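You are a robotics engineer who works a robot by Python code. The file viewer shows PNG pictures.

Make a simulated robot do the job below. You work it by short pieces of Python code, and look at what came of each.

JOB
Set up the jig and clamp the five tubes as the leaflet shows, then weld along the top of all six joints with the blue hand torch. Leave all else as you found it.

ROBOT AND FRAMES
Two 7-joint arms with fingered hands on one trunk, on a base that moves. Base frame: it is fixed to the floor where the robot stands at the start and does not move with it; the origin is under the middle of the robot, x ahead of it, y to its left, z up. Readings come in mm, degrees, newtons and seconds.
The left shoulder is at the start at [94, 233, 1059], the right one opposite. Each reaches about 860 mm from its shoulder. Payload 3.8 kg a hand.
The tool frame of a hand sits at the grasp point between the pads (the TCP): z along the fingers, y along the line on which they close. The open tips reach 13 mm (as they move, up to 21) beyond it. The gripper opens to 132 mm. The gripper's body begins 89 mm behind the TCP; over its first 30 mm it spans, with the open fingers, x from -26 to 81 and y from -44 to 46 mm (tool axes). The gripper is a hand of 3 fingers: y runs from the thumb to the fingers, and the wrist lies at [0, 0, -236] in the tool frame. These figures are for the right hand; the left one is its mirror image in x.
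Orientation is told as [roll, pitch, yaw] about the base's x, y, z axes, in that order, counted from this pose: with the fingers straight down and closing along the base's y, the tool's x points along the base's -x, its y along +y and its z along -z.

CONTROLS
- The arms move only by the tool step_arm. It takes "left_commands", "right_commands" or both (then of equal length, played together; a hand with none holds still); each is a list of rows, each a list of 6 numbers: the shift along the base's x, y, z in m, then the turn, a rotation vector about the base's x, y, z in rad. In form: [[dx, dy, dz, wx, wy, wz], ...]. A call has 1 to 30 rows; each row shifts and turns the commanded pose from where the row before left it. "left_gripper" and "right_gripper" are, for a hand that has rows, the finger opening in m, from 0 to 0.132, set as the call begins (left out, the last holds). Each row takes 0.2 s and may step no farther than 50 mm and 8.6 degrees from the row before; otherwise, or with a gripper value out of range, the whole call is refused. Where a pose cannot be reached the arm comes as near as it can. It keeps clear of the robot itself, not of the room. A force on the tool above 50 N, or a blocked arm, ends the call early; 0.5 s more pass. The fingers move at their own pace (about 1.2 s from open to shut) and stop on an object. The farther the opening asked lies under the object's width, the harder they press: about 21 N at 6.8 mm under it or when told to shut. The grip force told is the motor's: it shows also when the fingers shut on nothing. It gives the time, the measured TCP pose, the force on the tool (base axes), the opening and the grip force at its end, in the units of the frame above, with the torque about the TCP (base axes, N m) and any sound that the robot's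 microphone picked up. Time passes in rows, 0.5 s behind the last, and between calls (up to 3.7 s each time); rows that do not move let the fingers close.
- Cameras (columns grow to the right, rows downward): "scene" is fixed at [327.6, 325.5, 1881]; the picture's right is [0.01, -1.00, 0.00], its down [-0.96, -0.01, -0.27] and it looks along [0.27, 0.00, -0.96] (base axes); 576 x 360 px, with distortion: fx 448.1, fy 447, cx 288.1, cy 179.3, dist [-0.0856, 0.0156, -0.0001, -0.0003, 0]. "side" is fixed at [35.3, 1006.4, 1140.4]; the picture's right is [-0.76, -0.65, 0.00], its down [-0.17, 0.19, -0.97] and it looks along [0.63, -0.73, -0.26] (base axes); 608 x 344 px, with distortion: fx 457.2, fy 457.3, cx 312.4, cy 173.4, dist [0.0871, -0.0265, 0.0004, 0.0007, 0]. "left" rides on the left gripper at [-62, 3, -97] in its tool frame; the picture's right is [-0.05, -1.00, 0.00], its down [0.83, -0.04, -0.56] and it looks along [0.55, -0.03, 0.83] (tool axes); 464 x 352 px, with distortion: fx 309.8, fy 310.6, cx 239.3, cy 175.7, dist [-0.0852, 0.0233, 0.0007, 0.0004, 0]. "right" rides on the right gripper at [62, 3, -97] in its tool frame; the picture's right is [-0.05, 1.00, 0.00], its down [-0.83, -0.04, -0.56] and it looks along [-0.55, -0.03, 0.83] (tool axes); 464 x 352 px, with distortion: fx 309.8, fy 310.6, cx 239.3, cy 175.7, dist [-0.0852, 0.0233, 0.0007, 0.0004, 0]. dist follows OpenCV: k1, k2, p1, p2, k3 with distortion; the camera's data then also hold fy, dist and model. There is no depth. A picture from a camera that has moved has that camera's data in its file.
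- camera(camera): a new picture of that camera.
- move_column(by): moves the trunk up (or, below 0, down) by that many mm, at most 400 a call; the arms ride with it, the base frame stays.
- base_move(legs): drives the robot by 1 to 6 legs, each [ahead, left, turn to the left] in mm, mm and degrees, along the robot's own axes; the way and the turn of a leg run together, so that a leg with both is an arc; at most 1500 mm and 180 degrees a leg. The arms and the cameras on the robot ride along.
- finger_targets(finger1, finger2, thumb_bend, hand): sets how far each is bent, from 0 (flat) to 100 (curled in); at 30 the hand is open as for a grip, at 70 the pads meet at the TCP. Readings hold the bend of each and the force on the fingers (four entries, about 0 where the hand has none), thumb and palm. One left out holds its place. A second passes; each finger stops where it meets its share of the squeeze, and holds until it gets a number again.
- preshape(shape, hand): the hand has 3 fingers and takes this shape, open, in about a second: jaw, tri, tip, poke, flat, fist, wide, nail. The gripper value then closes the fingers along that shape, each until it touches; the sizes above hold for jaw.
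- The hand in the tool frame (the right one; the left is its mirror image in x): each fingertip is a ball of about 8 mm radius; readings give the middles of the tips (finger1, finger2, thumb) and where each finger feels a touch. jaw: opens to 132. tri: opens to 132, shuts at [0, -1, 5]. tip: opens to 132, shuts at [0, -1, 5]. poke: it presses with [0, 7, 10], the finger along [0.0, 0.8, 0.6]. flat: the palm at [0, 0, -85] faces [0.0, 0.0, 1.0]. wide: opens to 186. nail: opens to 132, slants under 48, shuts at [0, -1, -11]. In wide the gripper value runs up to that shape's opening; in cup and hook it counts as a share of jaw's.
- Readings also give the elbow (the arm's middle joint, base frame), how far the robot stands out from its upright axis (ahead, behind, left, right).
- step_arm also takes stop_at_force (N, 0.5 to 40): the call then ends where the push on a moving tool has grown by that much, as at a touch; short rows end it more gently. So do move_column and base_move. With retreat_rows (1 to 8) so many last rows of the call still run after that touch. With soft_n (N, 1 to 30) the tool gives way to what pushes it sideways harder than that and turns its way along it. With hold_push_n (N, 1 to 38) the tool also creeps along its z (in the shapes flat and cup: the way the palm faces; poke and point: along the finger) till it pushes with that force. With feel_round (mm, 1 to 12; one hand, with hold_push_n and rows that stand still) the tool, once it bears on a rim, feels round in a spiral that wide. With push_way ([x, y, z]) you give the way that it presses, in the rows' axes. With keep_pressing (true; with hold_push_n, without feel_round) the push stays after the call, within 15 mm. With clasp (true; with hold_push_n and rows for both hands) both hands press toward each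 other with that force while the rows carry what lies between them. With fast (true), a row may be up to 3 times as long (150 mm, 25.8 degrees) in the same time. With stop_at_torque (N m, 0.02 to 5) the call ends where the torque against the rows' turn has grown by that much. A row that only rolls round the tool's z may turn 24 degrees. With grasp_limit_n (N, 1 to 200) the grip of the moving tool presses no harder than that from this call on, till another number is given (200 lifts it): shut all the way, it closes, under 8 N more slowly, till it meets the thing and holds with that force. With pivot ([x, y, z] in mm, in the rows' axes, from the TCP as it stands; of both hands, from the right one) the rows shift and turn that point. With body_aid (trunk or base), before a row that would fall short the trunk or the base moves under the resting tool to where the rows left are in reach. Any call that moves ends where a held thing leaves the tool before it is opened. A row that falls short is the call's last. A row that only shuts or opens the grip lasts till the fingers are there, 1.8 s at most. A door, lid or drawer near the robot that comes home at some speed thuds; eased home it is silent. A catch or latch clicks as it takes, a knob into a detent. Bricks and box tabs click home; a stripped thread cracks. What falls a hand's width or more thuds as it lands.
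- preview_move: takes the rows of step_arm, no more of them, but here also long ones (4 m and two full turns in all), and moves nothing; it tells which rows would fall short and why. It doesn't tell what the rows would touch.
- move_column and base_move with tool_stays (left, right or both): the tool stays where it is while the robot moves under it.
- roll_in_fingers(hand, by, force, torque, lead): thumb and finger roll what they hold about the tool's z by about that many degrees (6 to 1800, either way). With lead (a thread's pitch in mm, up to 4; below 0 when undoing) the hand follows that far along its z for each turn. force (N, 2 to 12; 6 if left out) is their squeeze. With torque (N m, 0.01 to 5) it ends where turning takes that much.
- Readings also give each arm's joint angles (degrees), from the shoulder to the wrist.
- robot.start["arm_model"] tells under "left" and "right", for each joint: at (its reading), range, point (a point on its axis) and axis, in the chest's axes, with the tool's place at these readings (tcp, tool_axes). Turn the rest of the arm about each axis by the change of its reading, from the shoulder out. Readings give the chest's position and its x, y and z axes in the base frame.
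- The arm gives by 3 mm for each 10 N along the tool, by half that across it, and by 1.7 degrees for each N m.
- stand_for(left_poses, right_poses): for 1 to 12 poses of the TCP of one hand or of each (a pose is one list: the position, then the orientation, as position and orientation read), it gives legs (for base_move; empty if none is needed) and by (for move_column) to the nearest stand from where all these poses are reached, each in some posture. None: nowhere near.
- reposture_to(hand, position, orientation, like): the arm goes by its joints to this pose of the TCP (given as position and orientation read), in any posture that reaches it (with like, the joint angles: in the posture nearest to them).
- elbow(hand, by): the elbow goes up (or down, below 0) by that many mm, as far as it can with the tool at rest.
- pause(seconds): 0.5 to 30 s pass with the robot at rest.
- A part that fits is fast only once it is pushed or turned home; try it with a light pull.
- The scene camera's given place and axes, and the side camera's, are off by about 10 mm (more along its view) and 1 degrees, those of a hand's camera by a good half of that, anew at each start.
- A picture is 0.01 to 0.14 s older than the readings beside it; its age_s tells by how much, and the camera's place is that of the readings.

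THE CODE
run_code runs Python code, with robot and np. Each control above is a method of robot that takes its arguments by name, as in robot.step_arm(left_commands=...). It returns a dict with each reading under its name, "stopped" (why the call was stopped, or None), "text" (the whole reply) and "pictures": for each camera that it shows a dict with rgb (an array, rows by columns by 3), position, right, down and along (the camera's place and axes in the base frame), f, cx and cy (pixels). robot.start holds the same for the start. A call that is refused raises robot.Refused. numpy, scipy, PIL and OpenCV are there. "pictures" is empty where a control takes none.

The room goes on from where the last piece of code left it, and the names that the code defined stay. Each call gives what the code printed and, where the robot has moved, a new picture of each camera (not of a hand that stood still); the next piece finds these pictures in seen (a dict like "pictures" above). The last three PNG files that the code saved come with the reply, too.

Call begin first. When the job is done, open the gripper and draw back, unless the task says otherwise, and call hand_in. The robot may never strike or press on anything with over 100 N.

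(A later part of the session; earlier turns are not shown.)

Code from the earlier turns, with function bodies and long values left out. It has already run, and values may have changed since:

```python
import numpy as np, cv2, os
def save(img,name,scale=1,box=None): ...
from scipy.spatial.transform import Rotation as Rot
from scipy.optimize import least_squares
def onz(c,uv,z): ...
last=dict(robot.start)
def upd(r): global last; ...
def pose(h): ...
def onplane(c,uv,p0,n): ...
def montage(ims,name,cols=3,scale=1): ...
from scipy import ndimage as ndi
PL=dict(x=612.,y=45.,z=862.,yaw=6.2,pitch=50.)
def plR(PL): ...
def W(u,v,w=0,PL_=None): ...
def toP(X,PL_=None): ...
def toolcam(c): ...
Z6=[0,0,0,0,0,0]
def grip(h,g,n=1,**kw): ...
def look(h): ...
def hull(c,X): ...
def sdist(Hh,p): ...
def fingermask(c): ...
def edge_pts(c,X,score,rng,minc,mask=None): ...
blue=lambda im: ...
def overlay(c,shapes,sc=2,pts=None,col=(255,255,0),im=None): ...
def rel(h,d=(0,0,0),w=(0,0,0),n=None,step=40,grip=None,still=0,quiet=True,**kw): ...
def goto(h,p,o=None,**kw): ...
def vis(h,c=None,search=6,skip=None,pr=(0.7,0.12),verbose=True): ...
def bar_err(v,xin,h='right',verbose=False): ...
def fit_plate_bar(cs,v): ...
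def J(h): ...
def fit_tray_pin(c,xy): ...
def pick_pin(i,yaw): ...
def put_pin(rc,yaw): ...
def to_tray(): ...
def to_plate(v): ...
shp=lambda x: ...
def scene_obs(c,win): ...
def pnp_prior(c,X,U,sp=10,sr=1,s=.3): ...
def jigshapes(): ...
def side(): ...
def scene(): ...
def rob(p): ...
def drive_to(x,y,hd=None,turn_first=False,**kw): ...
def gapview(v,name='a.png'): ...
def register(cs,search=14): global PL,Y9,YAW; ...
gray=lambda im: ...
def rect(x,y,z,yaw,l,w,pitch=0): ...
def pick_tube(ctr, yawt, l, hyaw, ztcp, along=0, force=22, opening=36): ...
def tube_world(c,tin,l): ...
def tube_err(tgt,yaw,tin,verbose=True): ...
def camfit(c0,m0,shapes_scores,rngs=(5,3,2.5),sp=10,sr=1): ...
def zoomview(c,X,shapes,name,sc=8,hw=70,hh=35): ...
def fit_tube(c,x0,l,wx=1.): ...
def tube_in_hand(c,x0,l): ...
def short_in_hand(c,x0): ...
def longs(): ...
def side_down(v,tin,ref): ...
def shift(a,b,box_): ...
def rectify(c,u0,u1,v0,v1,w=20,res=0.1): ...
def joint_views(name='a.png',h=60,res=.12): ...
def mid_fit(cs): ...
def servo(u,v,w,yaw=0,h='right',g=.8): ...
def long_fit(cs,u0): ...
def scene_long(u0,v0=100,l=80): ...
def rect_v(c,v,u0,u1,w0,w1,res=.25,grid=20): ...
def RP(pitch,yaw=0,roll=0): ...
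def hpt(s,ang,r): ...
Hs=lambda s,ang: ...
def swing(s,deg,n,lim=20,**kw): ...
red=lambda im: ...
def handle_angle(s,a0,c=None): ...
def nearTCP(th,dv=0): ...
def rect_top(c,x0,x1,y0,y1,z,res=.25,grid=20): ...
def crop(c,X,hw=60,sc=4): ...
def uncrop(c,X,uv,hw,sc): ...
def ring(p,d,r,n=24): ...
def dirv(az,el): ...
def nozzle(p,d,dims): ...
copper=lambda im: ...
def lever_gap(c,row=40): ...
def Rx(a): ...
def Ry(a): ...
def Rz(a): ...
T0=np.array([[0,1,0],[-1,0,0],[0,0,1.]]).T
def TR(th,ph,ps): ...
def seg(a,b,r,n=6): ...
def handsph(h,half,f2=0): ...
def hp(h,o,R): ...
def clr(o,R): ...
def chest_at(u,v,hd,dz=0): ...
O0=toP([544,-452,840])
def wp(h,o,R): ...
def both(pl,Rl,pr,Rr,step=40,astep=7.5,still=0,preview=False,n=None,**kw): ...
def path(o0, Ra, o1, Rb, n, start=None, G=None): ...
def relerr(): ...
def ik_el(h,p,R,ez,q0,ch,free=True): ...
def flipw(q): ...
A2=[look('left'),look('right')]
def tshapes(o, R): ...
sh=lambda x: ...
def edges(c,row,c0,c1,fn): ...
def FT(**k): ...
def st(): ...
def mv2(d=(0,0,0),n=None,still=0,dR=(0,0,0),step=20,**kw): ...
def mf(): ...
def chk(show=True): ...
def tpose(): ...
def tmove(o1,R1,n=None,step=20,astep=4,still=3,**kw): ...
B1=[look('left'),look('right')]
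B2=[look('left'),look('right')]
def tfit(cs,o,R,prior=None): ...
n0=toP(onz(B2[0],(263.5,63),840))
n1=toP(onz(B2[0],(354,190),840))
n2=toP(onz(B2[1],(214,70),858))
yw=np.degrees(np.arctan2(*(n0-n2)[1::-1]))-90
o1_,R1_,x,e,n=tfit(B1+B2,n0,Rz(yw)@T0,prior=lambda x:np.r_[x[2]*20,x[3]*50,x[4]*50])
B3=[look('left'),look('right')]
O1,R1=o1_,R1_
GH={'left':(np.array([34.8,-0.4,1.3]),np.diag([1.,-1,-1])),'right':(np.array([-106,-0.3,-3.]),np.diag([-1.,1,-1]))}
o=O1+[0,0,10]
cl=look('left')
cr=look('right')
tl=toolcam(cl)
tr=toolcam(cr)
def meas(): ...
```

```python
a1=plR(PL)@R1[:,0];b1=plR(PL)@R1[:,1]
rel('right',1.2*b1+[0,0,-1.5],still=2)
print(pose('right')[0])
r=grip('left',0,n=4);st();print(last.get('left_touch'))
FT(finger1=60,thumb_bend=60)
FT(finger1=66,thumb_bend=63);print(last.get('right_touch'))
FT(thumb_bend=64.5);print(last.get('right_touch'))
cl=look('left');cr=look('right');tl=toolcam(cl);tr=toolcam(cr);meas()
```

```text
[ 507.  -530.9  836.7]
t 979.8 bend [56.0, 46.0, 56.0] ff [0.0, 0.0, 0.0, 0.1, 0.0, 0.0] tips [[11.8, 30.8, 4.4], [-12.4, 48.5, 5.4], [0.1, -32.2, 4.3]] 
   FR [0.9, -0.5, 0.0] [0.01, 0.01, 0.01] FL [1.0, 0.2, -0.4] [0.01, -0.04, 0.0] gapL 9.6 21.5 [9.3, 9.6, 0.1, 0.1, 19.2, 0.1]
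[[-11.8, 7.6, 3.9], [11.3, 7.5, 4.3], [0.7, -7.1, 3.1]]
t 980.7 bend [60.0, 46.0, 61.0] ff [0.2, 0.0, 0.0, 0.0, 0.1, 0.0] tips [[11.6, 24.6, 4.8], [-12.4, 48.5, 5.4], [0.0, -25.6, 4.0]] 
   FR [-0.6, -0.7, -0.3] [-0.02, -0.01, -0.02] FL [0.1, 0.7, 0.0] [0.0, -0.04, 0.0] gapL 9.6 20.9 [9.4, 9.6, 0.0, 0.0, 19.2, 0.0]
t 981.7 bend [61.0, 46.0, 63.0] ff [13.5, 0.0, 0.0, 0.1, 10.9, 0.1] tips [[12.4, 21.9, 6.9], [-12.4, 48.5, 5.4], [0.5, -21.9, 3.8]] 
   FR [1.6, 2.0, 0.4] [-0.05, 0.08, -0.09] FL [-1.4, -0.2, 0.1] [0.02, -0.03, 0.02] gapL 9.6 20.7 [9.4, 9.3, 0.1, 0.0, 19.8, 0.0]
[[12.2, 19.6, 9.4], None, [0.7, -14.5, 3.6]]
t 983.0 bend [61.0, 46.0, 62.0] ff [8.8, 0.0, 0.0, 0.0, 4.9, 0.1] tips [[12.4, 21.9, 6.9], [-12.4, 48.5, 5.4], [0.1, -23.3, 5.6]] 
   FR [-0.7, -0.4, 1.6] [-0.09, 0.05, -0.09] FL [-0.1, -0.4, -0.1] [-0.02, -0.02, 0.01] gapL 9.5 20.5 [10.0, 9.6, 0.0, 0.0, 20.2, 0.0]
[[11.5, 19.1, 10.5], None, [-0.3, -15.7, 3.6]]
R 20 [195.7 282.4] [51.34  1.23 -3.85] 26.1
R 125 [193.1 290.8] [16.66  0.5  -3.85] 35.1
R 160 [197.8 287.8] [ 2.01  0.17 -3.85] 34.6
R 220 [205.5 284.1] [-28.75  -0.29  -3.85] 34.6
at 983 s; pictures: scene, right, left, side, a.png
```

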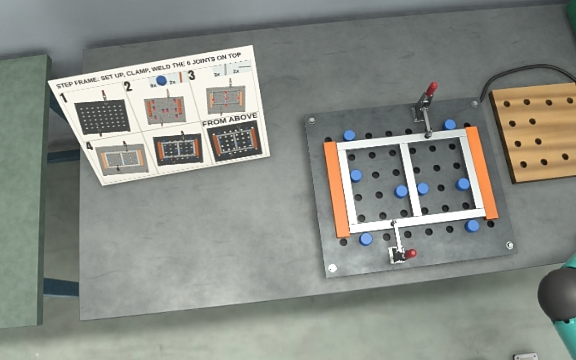

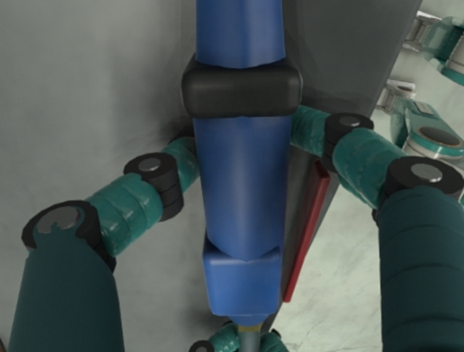

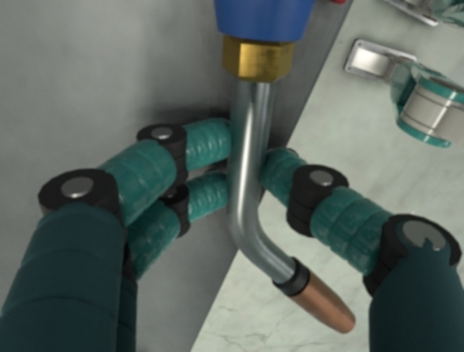

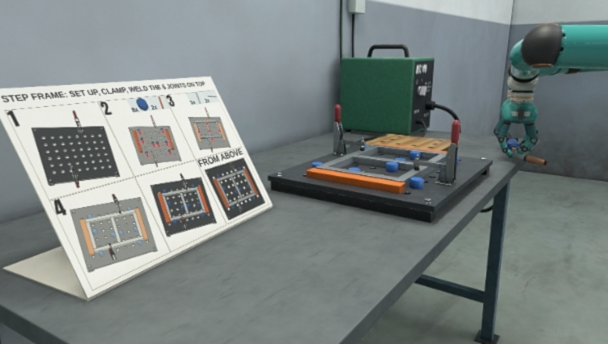

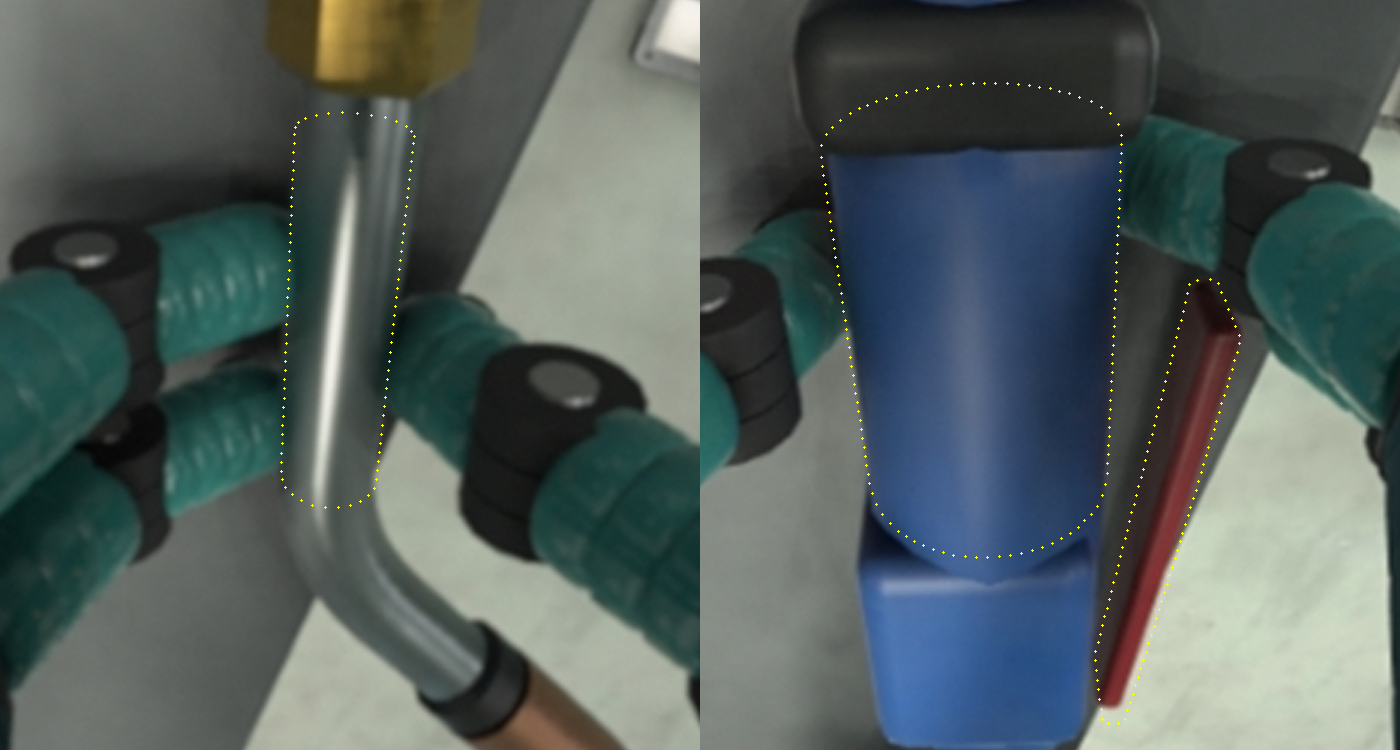

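```python
FT(finger1=57,thumb_bend=57)
rel('right',[0,0,1.5],still=2);print(pose('right')[0])
FT(finger1=67,thumb_bend=67);print(last.get('right_touch'))
upd(robot.pause(seconds=1.5));st();print(last.get('right_touch'))
print(last['text'])
```

```text
t 984.2 bend [54.0, 46.0, 56.0] ff [5.4, 0.0, 0.1, 0.0, 0.0, 0.1] tips [[11.6, 33.0, 9.8], [-12.4, 48.5, 5.4], [0.9, -33.8, 5.2]] 
   FR [-1.2, -0.8, 5.1] [-0.13, 0.2, -0.02] FL [-0.4, -1.5, 0.5] [-0.02, -0.01, -0.04] gapL 9.5 21.1 [10.1, 9.6, 0.1, 0.0, 19.8, 0.0]
[ 506.2 -530.2  838.7]
t 986.1 bend [55.0, 45.0, 67.0] ff [13.5, 1.0, 0.1, 0.0, 16.0, 0.0] tips [[11.9, 30.4, 8.8], [-11.8, 48.9, 5.8], [0.1, -13.1, 4.1]] 
   FR [3.1, 1.3, 0.2] [-0.08, 0.11, -0.27] FL [-3.0, -1.9, -0.1] [-0.02, -0.09, -0.12] gapL 9.5 20.8 [8.7, 9.8, 0.0, 0.1, 22.0, 0.0]
[[11.8, 27.3, 8.7], [-9.5, 43.1, 6.2], [0.2, -7.2, 3.4]]
t 987.6 bend [55.0, 45.0, 67.0] ff [13.6, 1.1, 0.0, 0.0, 16.0, 0.0] tips [[11.9, 30.4, 8.8], [-11.8, 48.9, 5.8], [-0.4, -12.6, 3.0]] 
   FR [4.0, 2.3, -0.9] [-0.05, 0.09, -0.24] FL [-2.2, -2.0, 0.0] [0.01, -0.05, -0.08] gapL 9.6 20.9 [8.7, 9.8, 0.0, 0.0, 22.1, 0.0]
[[12.7, 27.9, 8.9], [-10.1, 41.3, 5.2], [0.2, -7.5, 2.2]]
time_s: 987.6
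left_position: [455.8, -399.5, 841.4]
left_orientation: [-0.3, 0.0, -68.4]
left_force: [-2.2, -2.0, 0.0]
left_mean force: [-2.32, -1.6, -0.07]
left_moment: [0.01, -0.05, -0.08]
left_finger_gap: 9.6
left_finger_force: 20.9
left_shape: jaw
left_bend: [69.0, 68.0, 67.0]
left_finger forces: [8.7, 9.8, 0.0, 0.0, 22.1, 0.0]
left_fingertips: [[-12.2, 10.8, 4.5], [11.9, 12.2, 4.4], [-0.2, -14.0, 4.4]]
left_touch: [[-10.5, 4.9, 4.4], [12.1, 6.9, 4.2], [-0.3, -7.3, 2.8]]
left_joint angles: [106.1, 49.8, -85.0, 107.6, 90.1, -77.8, 94.5]
left_elbow: [341.7, -128.4, 1139.3]
right_position: [506.7, -532.9, 838.0]
right_orientation: [-0.1, 0.0, 111.2]
right_force: [4.0, 2.3, -0.9]
right_mean force: [3.77, 1.58, -0.01]
right_moment: [-0.05, 0.09, -0.24]
right_finger_gap: 30.1
right_finger_force: 15.0
right_shape: fingers
right_bend: [55.0, 45.0, 67.0]
right_finger forces: [13.6, 1.1, 0.0, 0.0, 16.0, 0.0]
right_fingertips: [[11.9, 30.4, 8.8], [-11.8, 48.9, 5.8], [-0.4, -12.6, 3.0]]
right_touch: [[12.7, 27.9, 8.9], [-10.1, 41.3, 5.2], [0.2, -7.5, 2.2]]
right_joint angles: [97.9, 45.7, -73.7, 99.4, 84.6, -86.1, -118.7]
right_elbow: [438.4, -821.0, 1097.3]
trunk travel left (down, up): [-417.0, 64.0]
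robot x, y, heading: [17.4, -531.5, 7.8]
stands out: [543.0, 280.0, 418.0, 405.0]
chest position: [47.7, -526.7, 1120.5]
chest axes: [[0.9225, 0.1251, -0.3651], [-0.1344, 0.9909, 0.0], [0.3617, 0.049, 0.931]]
at 988 s; pictures: scene, side
```

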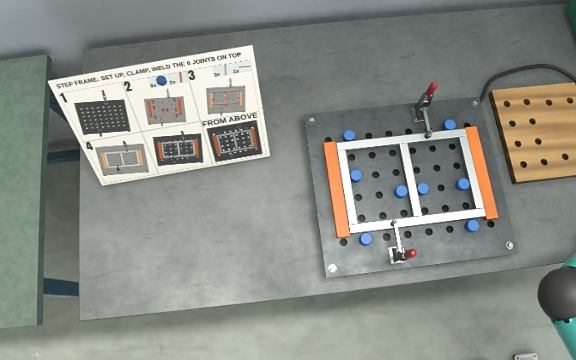

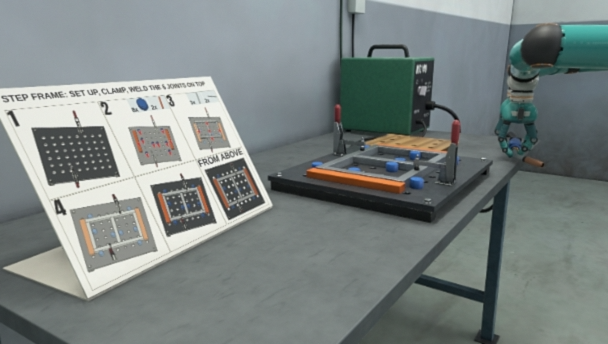

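```python
r=upd(robot.step_arm(right_commands=[[0,0,.002,0,0,0]]*4+[Z6]*3,right_gripper=.095));st()
r=upd(robot.step_arm(left_commands=[[0,0,.001,0,0,0]]*3+[Z6]*3,left_gripper=.04));st()
o=O1+[0,0,65]
both(*wp('left',o+[0,0,3.2],R1),*wp('right',o+[0,0,6],R1),still=2,left_gripper=.06)
B4=[look('left'),look('right')]
flat=lambda x:np.r_[x[2]*20,x[3]*50,x[4]*50]
a=tfit(B4,O1,R1,prior=flat);a=tfit(B4,a[0],a[1],prior=flat);print(a[0],a[2:],np.degrees(Rot.from_matrix(a[1]@T0.T).as_rotvec()))
O2=a[0]+2.7*a[1][:,0];R2=a[1]
montage([overlay(c,tshapes(O2,R2),2) for c in B4],'a.png',2,.75)
```

```text
t 989.6 bend [41.0, 36.0, 39.0] ff [0.1, 0.0, 0.0, 0.0, 0.1, 0.1] tips [[11.7, 56.0, 4.7], [-12.0, 64.1, 5.4], [0.7, -56.9, 3.8]] 
   FR [0.2, 0.4, -0.7] [0.0, -0.02, -0.01] FL [0.4, -1.1, -0.4] [-0.05, 0.01, -0.03] gapL 9.5 20.8 [9.5, 10.6, 0.1, 0.0, 20.3, 0.0]
t 991.7 bend [41.0, 41.0, 40.0] ff [0.1, 0.1, 0.0, 0.0, 0.0, 0.0] tips [[11.7, 56.0, 4.7], [-12.3, 56.7, 5.6], [0.7, -56.9, 3.8]] 
   FR [0.9, -0.4, -0.7] [-0.02, 0.02, -0.02] FL [-0.1, 0.0, 0.3] [0.0, -0.03, -0.02] gapL 39.0 0.1 [0.0, 0.1, 0.1, 0.0, 0.0, 0.0]
err [1.3 1.5] None 
[-210.86 -459.51  -17.78] (array([-2.  , -1.58, -0.01,  0.  ,  0.  , -1.14]), np.float64(0.5343882608815627), 176) [ 0.    0.   11.25]
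at 993 s; pictures: scene, right, left, side, a.png
```

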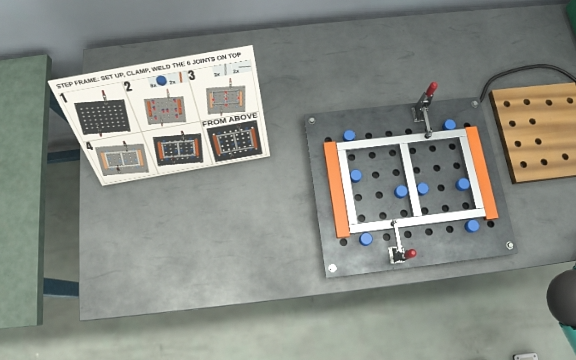

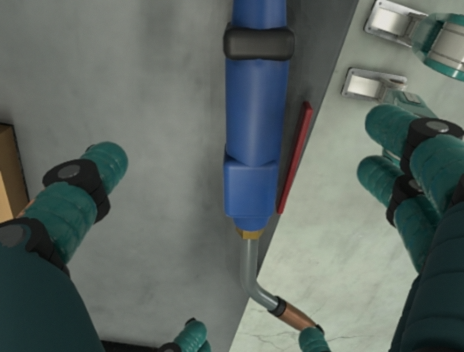

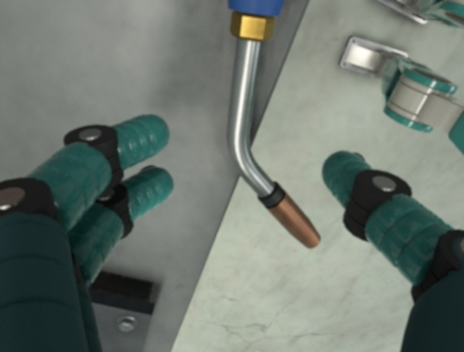

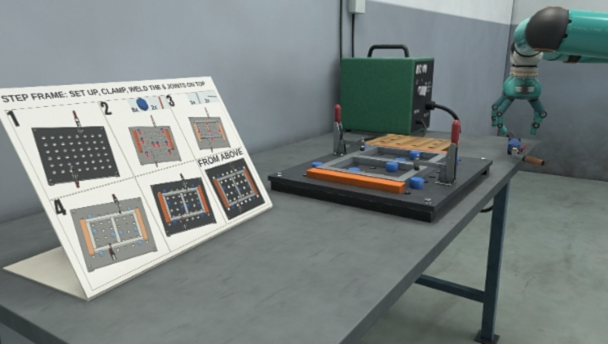

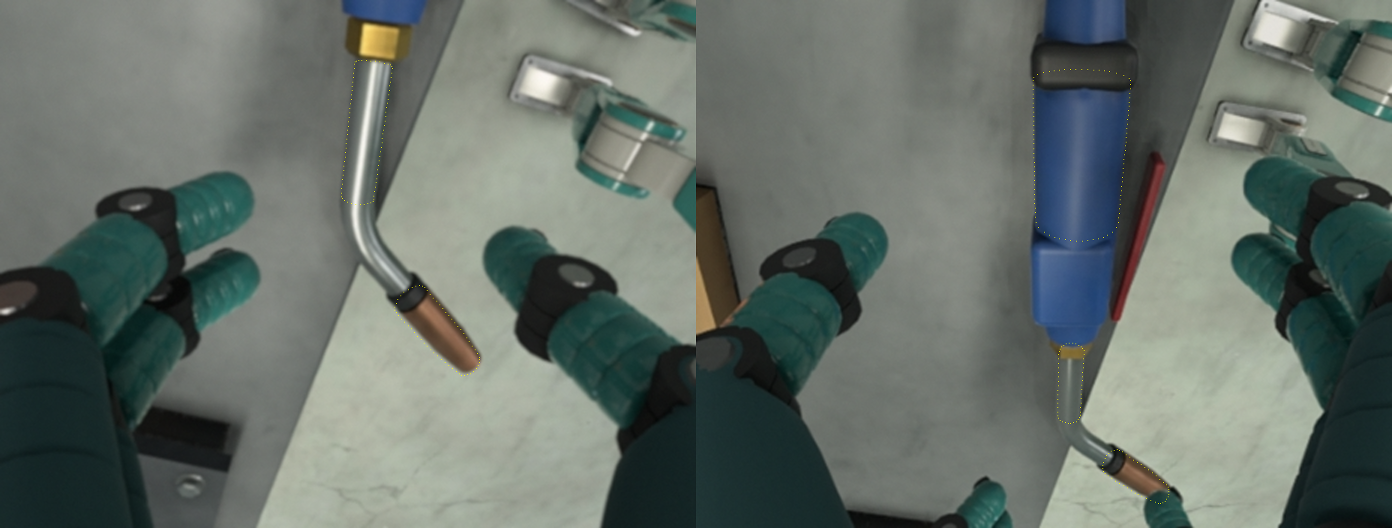

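```python
GH['right']=(np.array([-106,0.3,-1.7]),GH['right'][1])
FT(finger1=55,finger2=46,thumb_bend=55)
o=O2+[0,0,30]
both(*wp('left',o,R2),*wp('right',o,R2),step=15,still=1,left_gripper=.035)
both(*wp('left',O2,R2),*wp('right',O2,R2),step=4,still=2,stop_at_force=4);st()
r=grip('left',20,n=3)
cl=look('left');cr=look('right');tl=toolcam(cl);tr=toolcam(cr);print(cl['ftcp'][0],cr['ftcp'][0]);meas()
```

```text
t 993.5 bend [55.0, 46.0, 55.0] ff [0.0, 0.0, 0.1, 0.1, 0.0, 0.0] tips [[12.1, 34.2, 4.9], [-12.5, 48.5, 5.9], [0.0, -34.3, 3.8]] 
   FR [0.1, -0.3, -0.9] [-0.02, -0.01, -0.03] FL [-0.1, 0.2, 0.5] [0.0, -0.02, 0.0] gapL 58.8 0.2 [0.1, 0.0, 0.0, 0.0, 0.0, 0.0]
err [0.8 1.2] None 
err [1.4 1.2] None 
t 996.9 bend [55.0, 46.0, 55.0] ff [0.0, 0.0, 0.0, 0.0, 0.1, 0.0] tips [[12.1, 34.2, 4.9], [-12.5, 48.5, 5.9], [0.0, -34.3, 3.8]] 
   FR [0.7, -0.2, -0.7] [-0.01, 0.0, -0.01] FL [-0.2, 1.0, -0.3] [0.03, 0.04, 0.02] gapL 34.1 0.1 [0.0, 0.1, 0.0, 0.1, 0.0, 0.0]
[ 456.84 -401.27  842.34] [ 499.56 -532.72  837.83]
R 20 [195.  280.8] [51.15  0.84 -2.17] 26.3
R 125 [194.1 289.9] [15.88  0.51 -2.17] 34.9
R 160 [198.8 287.2] [ 0.99  0.21 -2.17] 34.5
R 220 [206.9 284.1] [-30.29  -0.02  -2.17] 34.6
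at 998 s; pictures: scene, right, left, side, a.png
```

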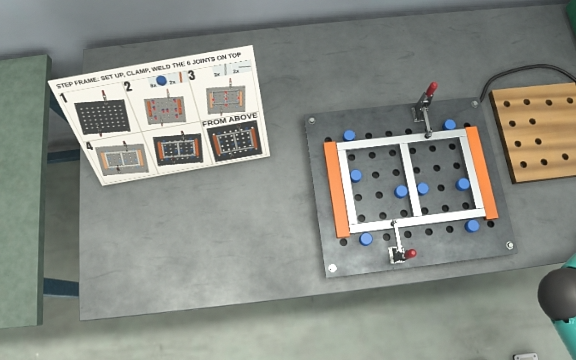

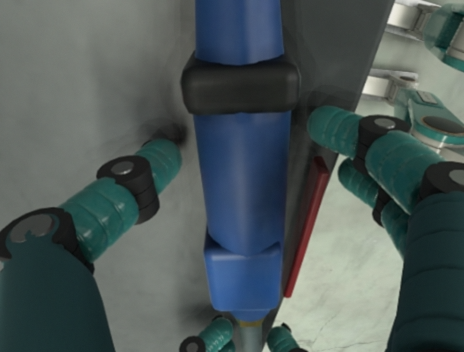

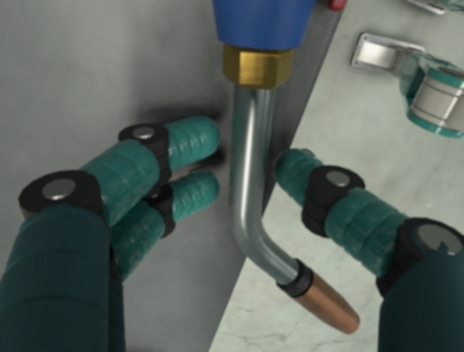

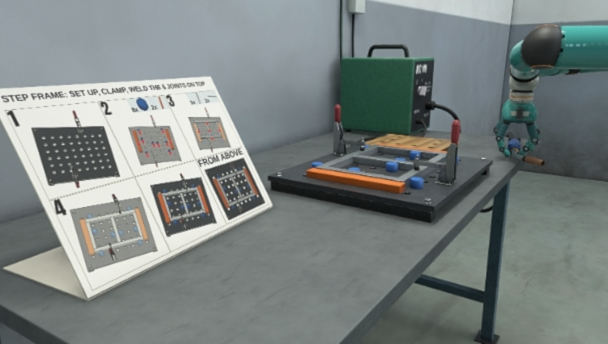

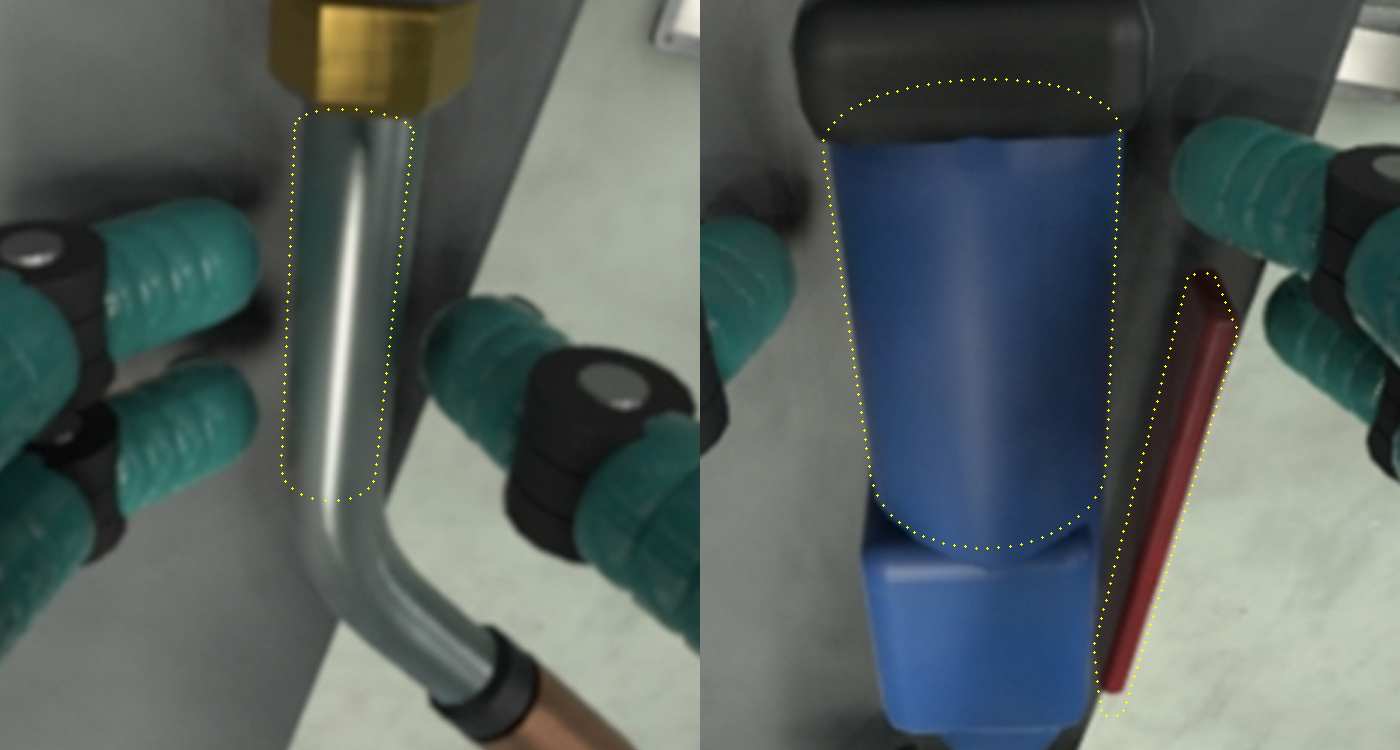

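```python
a1=plR(PL)@R2[:,0];b1=plR(PL)@R2[:,1]
rel('left',1.5*a1+0.5*b1+[0,0,-1.3],still=2);print(pose('left')[0])
r=grip('left',0,n=4);st();print(last.get('left_touch'))
FT(finger1=59,thumb_bend=59.5)
FT(finger1=67,thumb_bend=64.5);print(last.get('right_touch'))
upd(robot.pause(seconds=1));st();print(last.get('right_touch'))
cl=look('left');cr=look('right');tl=toolcam(cl);tr=toolcam(cr);meas()
```

```text
[ 457.5 -399.5  839.6]
t 1001.1 bend [55.0, 46.0, 55.0] ff [0.1, 0.1, 0.1, 0.0, 0.0, 0.0] tips [[12.1, 34.2, 4.9], [-12.5, 48.5, 5.9], [0.0, -34.3, 3.8]] 
   FR [0.9, -0.2, 0.0] [-0.01, -0.03, -0.01] FL [-0.2, -0.2, 0.2] [0.01, 0.01, 0.01] gapL 9.4 20.8 [10.2, 8.6, 0.0, 0.0, 19.0, 0.1]
[[-12.0, 6.5, 2.7], [11.3, 6.2, 3.0], [0.4, -7.6, 3.9]]
t 1002.0 bend [59.0, 46.0, 59.0] ff [0.0, 0.0, 0.0, 0.0, 0.1, 0.0] tips [[11.8, 27.3, 5.2], [-12.5, 48.5, 5.9], [-0.1, -28.1, 4.5]] 
   FR [0.2, 0.6, -0.9] [-0.03, -0.01, -0.02] FL [-0.4, -0.6, 0.4] [0.01, -0.02, 0.0] gapL 9.4 20.6 [10.1, 8.7, 0.0, 0.0, 19.1, 0.0]
t 1003.2 bend [58.0, 46.0, 65.0] ff [8.5, 0.0, 0.1, 0.0, 13.0, 0.0] tips [[11.7, 26.8, 9.1], [-12.5, 48.5, 5.9], [-0.3, -17.9, 4.0]] 
   FR [3.5, 3.1, -0.5] [-0.01, 0.04, -0.19] FL [-1.0, -2.4, 0.6] [0.02, -0.04, -0.02] gapL 9.5 21.2 [9.1, 8.9, 0.0, 0.0, 20.7, 0.1]
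[[12.1, 21.5, 6.3], None, [0.1, -11.1, 2.8]]
t 1004.2 bend [57.0, 46.0, 65.0] ff [8.3, 0.1, 0.1, 0.1, 13.1, 0.1] tips [[11.7, 26.8, 9.1], [-12.5, 48.5, 5.9], [-0.4, -16.9, 3.7]] 
   FR [3.4, 1.7, -0.6] [0.01, 0.02, -0.2] FL [-2.4, -1.8, 0.0] [0.03, -0.03, -0.01] gapL 9.5 20.8 [9.0, 8.8, 0.0, 0.1, 20.8, 0.0]
[[11.2, 22.4, 6.2], None, [0.1, -10.8, 2.9]]
R 20 [216.3 268.4] [51.02  2.22 -2.01] 16.0
R 125 [210.  271.6] [15.81  0.06 -2.01] 22.5
R 160 [189.6 285.5] [ 1.   -1.94 -2.01] 37.6
R 220 [217.1 284.1] [-30.52   2.27  -2.01] 30.0
at 1004 s; pictures: scene, right, left, side, a.png
```

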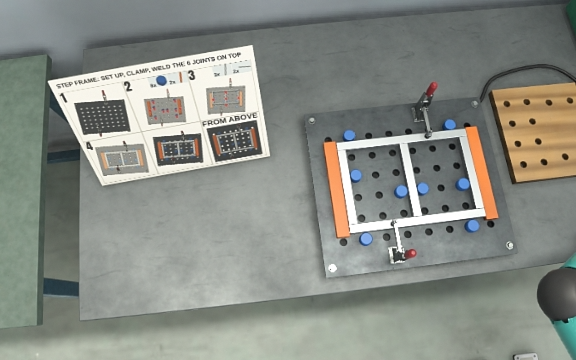

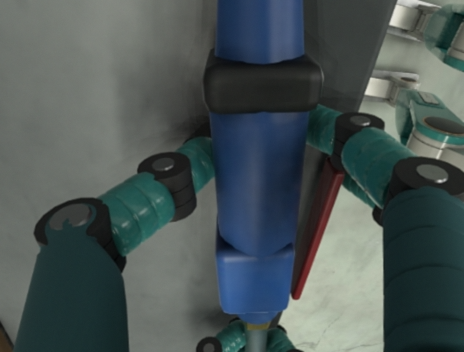

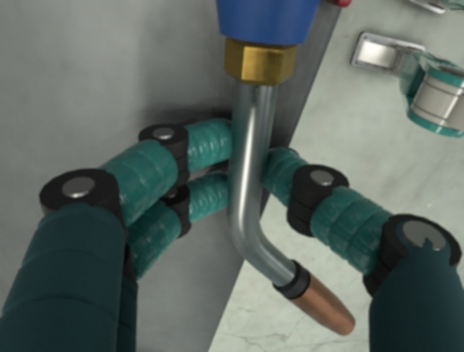

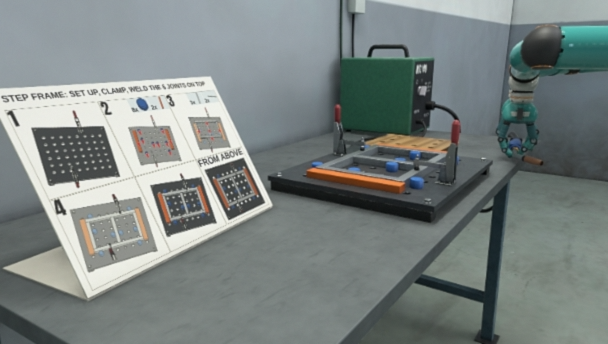

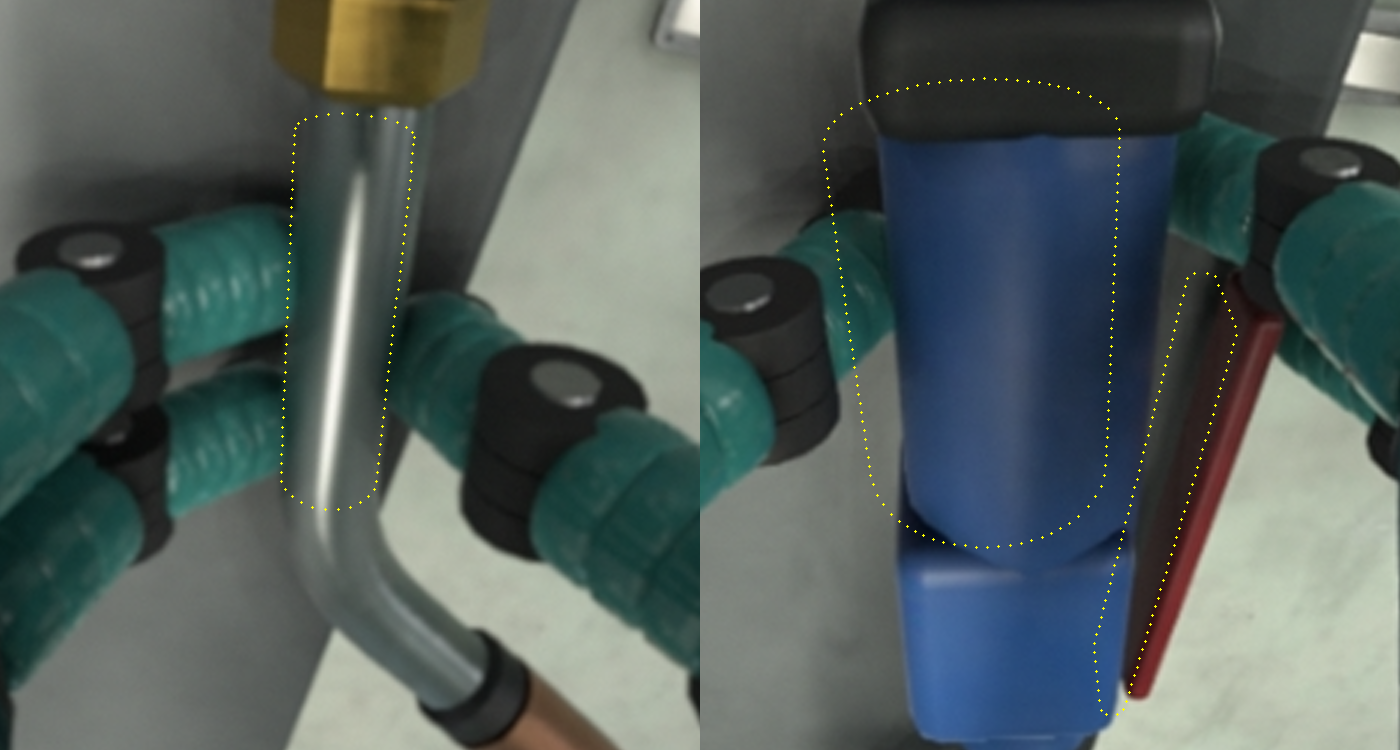

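```python
r=upd(robot.step_arm(right_commands=[[0,0,.003,0,0,0]]*4+[Z6]*4,right_gripper=.1));st()
r=grip('left',22,n=3)
FT(finger1=54,finger2=45,thumb_bend=54)
p=pose('right')[0];rel('right',[0,0,838.0-p[2]]+2.5*b1,n=4,still=2)
cl=look('left');cr=look('right');tl=toolcam(cl);tr=toolcam(cr);print(cl['ftcp'][0],cr['ftcp'][0]);meas()
```

```text
t 1007.0 bend [40.0, 39.0, 39.0] ff [0.1, 0.0, 0.1, 0.0, 0.0, 0.0] tips [[11.8, 57.5, 4.8], [-11.3, 59.2, 4.8], [-0.2, -59.3, 3.8]] 
   FR [0.4, -0.4, 0.9] [0.01, 0.0, -0.01] FL [0.3, -1.6, 0.7] [0.02, 0.05, -0.05] gapL 9.9 21.1 [9.5, 9.9, 0.0, 0.0, 19.7, 0.1]
t 1009.9 bend [54.0, 45.0, 54.0] ff [0.0, 0.0, 0.1, 0.0, 0.0, 0.0] tips [[12.2, 35.7, 5.2], [-11.8, 50.3, 4.6], [-0.3, -35.1, 3.3]] 
   FR [-0.5, -0.7, -0.2] [-0.03, -0.03, -0.01] FL [-0.4, -0.7, 0.2] [0.01, 0.0, 0.0] gapL 22.2 0.1 [0.0, 0.0, 0.0, 0.0, 0.0, 0.0]
[ 456.91 -398.99  840.93] [ 497.23 -533.85  836.91]
R 20 [195.8 282.9] [51.24  1.3  -3.09] 26.5
R 125 [193.2 290.5] [16.31  0.46 -3.09] 35.2
R 160 [197.5 287.3] [ 1.56 -0.   -3.09] 34.8
R 220 [204.4 282.8] [-29.42  -0.84  -3.09] 34.8
at 1011 s; pictures: scene, right, left, side, a.png
```

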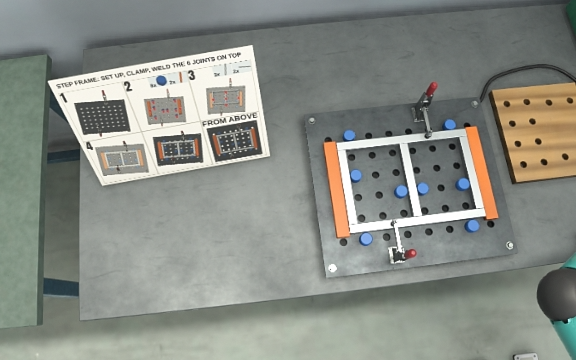

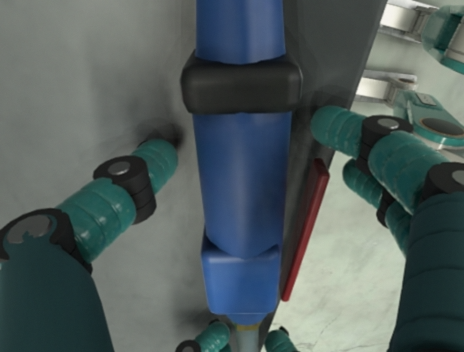

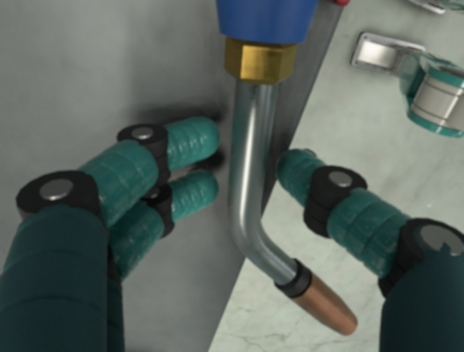

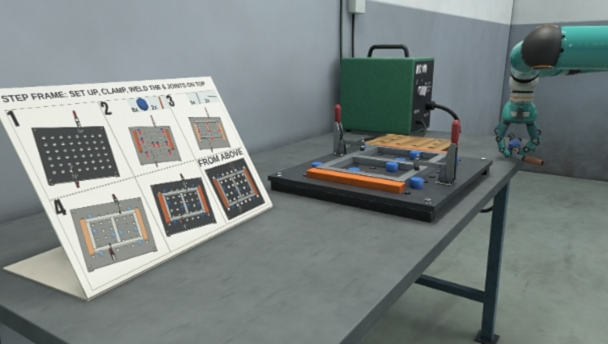

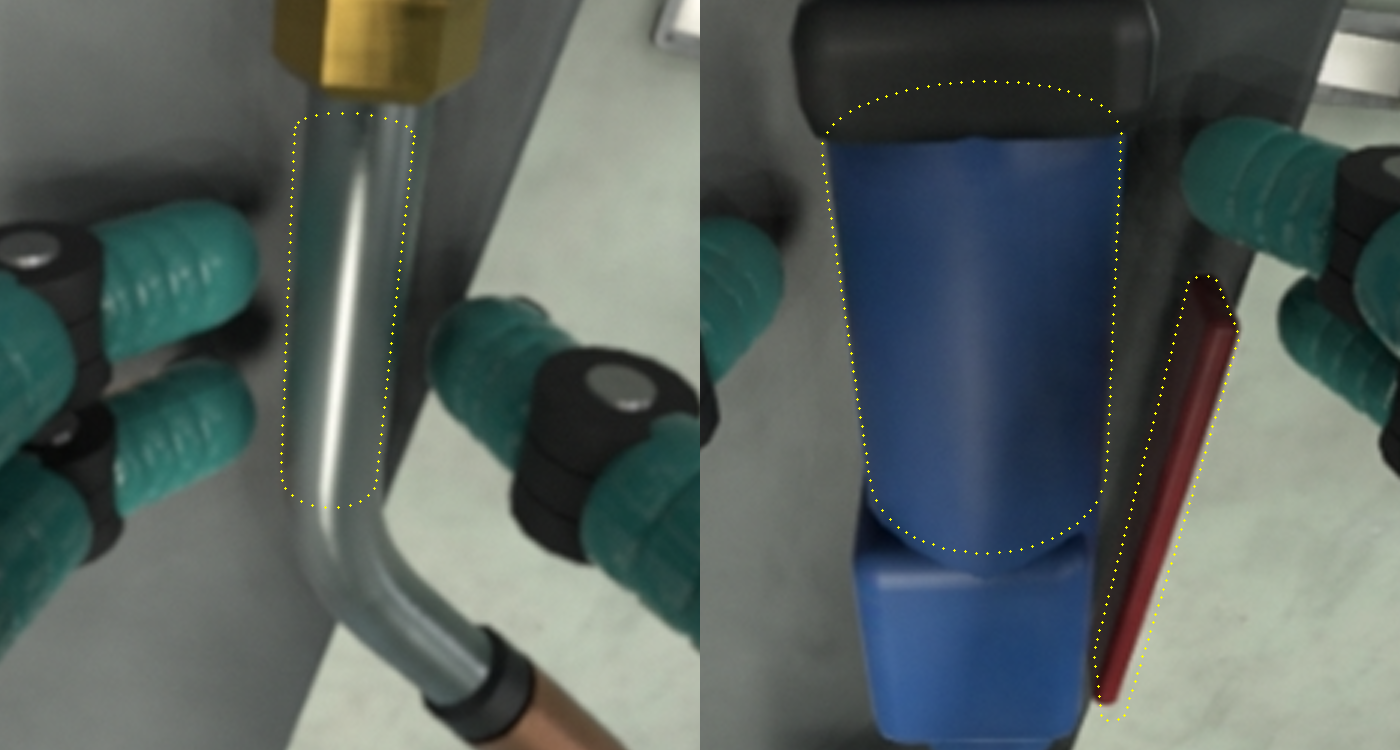

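```python
r=upd(robot.step_arm(left_commands=[list(np.r_[0.7*b1/1000,0,0,np.radians(-1.5)]),Z6,Z6],right_commands=[list(np.r_[(0.4*b1+[0,0,.8])/1000,0,0,np.radians(-1.5)]),Z6,Z6]))
print(pose('left')[0],pose('right')[0])
r=grip('left',0,n=4);st();print(last.get('left_touch'))
FT(finger1=59,thumb_bend=59.5)
FT(finger1=63.3,thumb_bend=62.4);print(last.get('right_touch'))
cl=look('left');cr=look('right');tl=toolcam(cl);tr=toolcam(cr);print(cl['ftcp'][0],cr['ftcp'][0]);meas()
```

```text
[ 454.  -400.6  839. ] [ 497.3 -532.8  838.3]
t 1013.6 bend [54.0, 45.0, 54.0] ff [0.0, 0.0, 0.0, 0.0, 0.1, 0.1] tips [[12.2, 35.7, 5.2], [-11.8, 50.3, 4.6], [-0.3, -35.1, 3.3]] 
   FR [-0.5, -0.6, 0.1] [0.03, -0.03, -0.03] FL [-0.4, -1.0, 0.2] [-0.02, -0.04, 0.02] gapL 8.3 21.4 [9.9, 8.9, 0.1, 0.0, 19.6, 0.0]
[[-11.6, 7.3, 4.3], [11.0, 7.1, 3.0], [-0.4, -6.4, 2.7]]
t 1014.5 bend [59.0, 45.0, 59.0] ff [0.1, 0.0, 0.0, 0.1, 0.0, 0.0] tips [[12.4, 26.2, 5.3], [-11.8, 50.3, 4.6], [-0.6, -28.6, 4.1]] 
   FR [1.1, -0.1, 0.4] [0.01, -0.01, 0.01] FL [-1.0, -0.9, 0.7] [-0.02, -0.02, -0.01] gapL 8.3 20.8 [9.9, 8.9, 0.0, 0.1, 19.8, 0.0]
t 1015.6 bend [61.0, 45.0, 63.0] ff [8.0, 0.0, 0.0, 0.0, 9.8, 0.0] tips [[12.1, 22.3, 6.3], [-11.8, 50.3, 4.6], [-0.1, -23.6, 5.3]] 
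   FR [2.0, 0.6, -0.2] [0.0, -0.02, -0.09] FL [-0.9, -0.5, 0.1] [0.01, -0.01, 0.02] gapL 8.3 20.6 [10.0, 8.8, 0.1, 0.0, 19.8, 0.0]
[[11.1, 17.1, 4.9], None, [1.1, -16.5, 4.1]]
[ 454.83 -400.63  839.18] [ 498.18 -533.54  838.12]
R 20 [191.9 277.9] [51.17 -0.08 -1.88] 26.5
R 125 [192.4 288.6] [15.78 -0.05 -1.88] 35.2
R 160 [199.2 286.8] [ 0.82  0.2  -1.88] 34.3
R 220 [207.3 285.1] [-30.56   0.26  -1.88] 34.9
at 1016 s; pictures: scene, right, left, side, a.png
```

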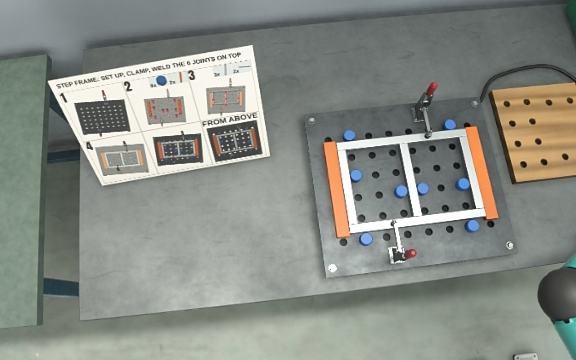

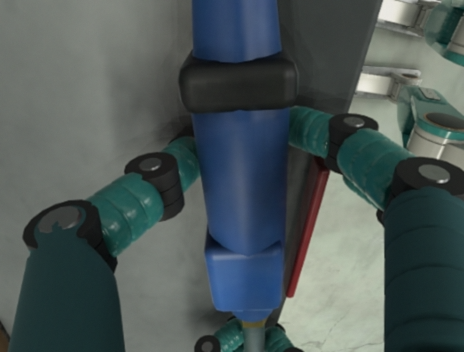

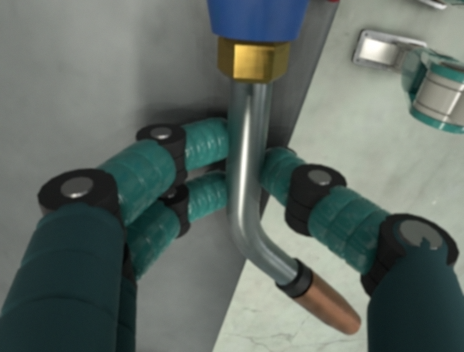

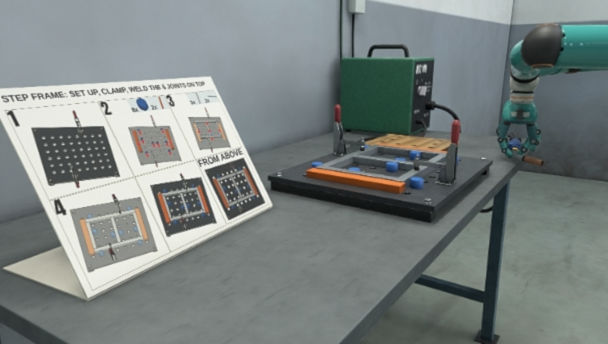

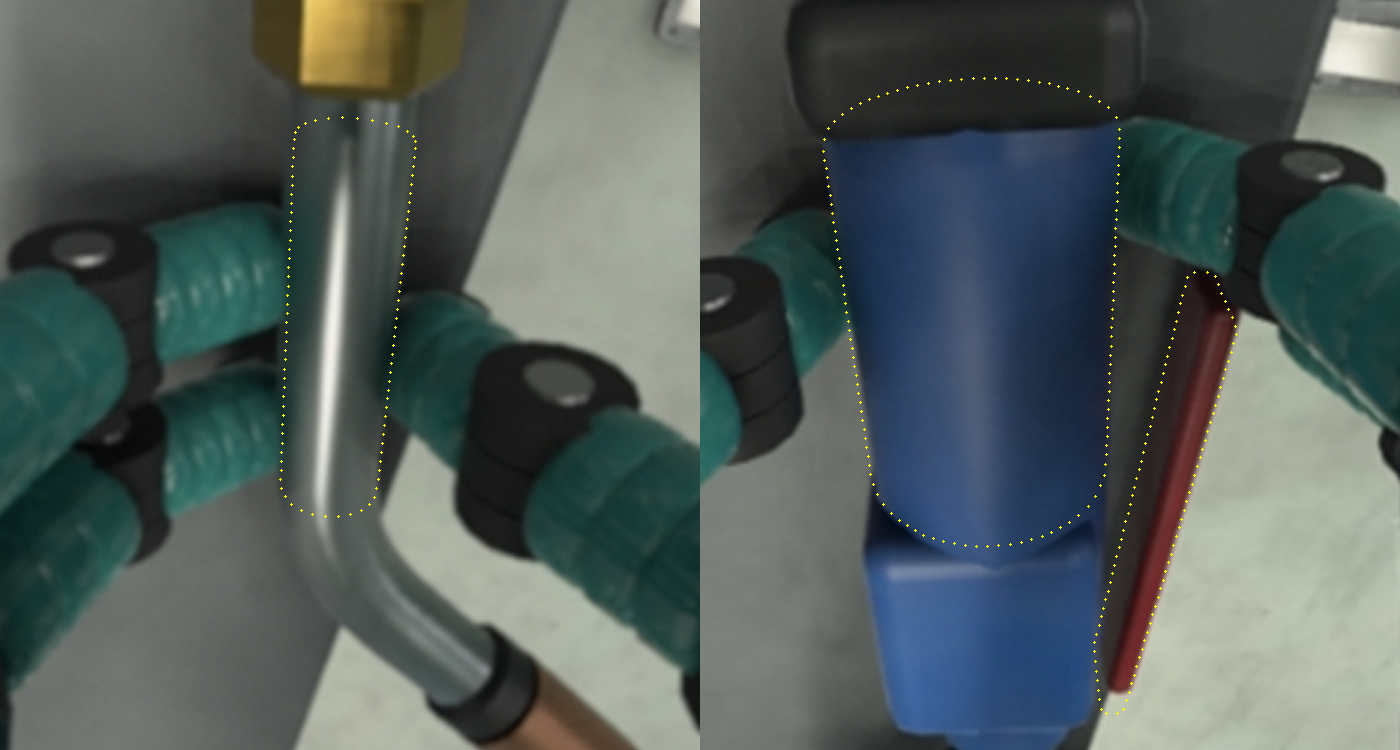

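```python
r=grip('left',18,n=2)
rel('left',[0,0,1.8],still=1)
r=grip('left',0,n=4);st();print(last.get('left_touch'))
G0={h:look(h) for h in('left','right')}
PICK={h:G0[h]['ftcp'] for h in G0};print(PICK['left'][0],PICK['right'][0])
def nozpx(c):
    im=c['rgb'].astype(float);m=(copper(im)>25)&(red(im)>12);m[:250]=0;m[:,:260]=0
    l,n=ndi.label(m);k=np.argmax(ndi.sum(m,l,range(1,n+1)))+1;ys,xs=np.nonzero(l==k);return np.round([xs.mean(),ys.mean(),len(xs)],1)
def collar(c):
    im=c['rgb'].astype(float);b=blue(im)[:,225:260].mean(1);g=ndi.gaussian_filter1d(b,1,order=1)
    def pk(g,j0,j1): j=j0+g[j0:j1].argmax();a,b,d=g[j-1:j+2];return j+.5*(a-d)/(a-2*b+d)
    return np.round([pk(-g,30,90),pk(g,85,140),edges(c,20,180,225,blue),edges(c,20,262,310,blue),edges(c,220,190,225,blue),edges(c,220,270,296,blue)],1)
def chk(show=True):
    cl=look('left');cr=look('right')
    print('nozzle',nozpx(cl),'handle',collar(cr),'touchR',last.get('right_touch'),'touchL',last.get('left_touch'))
    if show: save(np.hstack([cl['rgb'],cr['rgb']]),'a.png',1.5)
    return cl,cr
chk(False)
r=mv2((0,0,10),n=5,still=3);st();print(mf());chk(False)
upd(robot.pause(seconds=8));st();chk();
```

```text
t 1018.9 bend [61.0, 45.0, 63.0] ff [8.6, 0.1, 0.0, 0.0, 11.0, 0.1] tips [[12.1, 22.3, 6.3], [-11.8, 50.3, 4.6], [-0.1, -23.6, 5.3]] 
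   FR [2.7, 0.6, -0.7] [-0.01, 0.0, -0.1] FL [-0.9, 0.2, 0.1] [-0.03, -0.02, 0.01] gapL 10.7 21.0 [8.8, 8.7, 0.0, 0.0, 18.1, 0.1]
[[-11.9, 6.9, 4.1], [10.9, 5.4, 4.0], [0.2, -7.7, 3.2]]
[ 455.05 -400.05  841.75] [ 498.01 -533.55  837.92]
nozzle [ 331.5  303.5 1671. ] handle [ 61.6 110.3 191.3 277.5 207.6 285.7] touchR [[10.7, 16.7, 4.7], None, [0.2, -17.1, 3.7]] touchL [[-11.9, 6.9, 4.1], [10.9, 5.4, 4.0], [0.2, -7.7, 3.2]]
t 1020.6 bend [61.0, 45.0, 63.0] ff [9.0, 0.1, 0.1, 0.0, 10.3, 0.0] tips [[12.1, 22.3, 6.3], [-11.8, 50.3, 4.6], [-0.1, -23.6, 5.3]] 
   FR [1.2, -0.3, -3.6] [0.02, -0.02, -0.11] FL [-0.5, 0.4, -2.2] [0.0, -0.01, -0.01] gapL 10.7 20.3 [8.4, 8.8, 0.1, 0.0, 18.2, 0.0]
(array([-1.32, -0.33, -2.04]), array([ 1.14, -0.59, -4.27]))
nozzle [ 331.   304.7 1690. ] handle [ 59.7 108.3 192.9 278.3 207.7 285.6] touchR [[11.8, 16.5, 5.2], None, [0.5, -16.7, 3.7]] touchL [[-12.1, 6.9, 4.1], [10.8, 6.3, 3.4], [-0.2, -6.7, 3.2]]
t 1028.6 bend [61.0, 45.0, 63.0] ff [9.0, 0.0, 0.1, 0.1, 10.2, 0.1] tips [[12.1, 22.3, 6.3], [-11.8, 50.3, 4.6], [-0.1, -23.6, 5.3]] 
   FR [1.3, -1.9, -4.2] [0.01, 0.0, -0.1] FL [-0.5, 0.7, -1.2] [0.05, -0.01, -0.01] gapL 11.0 21.2 [9.0, 8.9, 0.0, 0.1, 19.1, 0.1]
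nozzle [ 330.9  304.9 1683. ] handle [ 59.5 108.2 192.8 278.4 207.7 285.5] touchR [[12.0, 17.0, 4.4], None, [-0.3, -16.2, 3.2]] touchL [[-12.1, 7.0, 3.8], [11.0, 6.2, 3.9], [0.0, -7.6, 2.9]]
at 1029 s; pictures: scene, right, left, side, a.png
```

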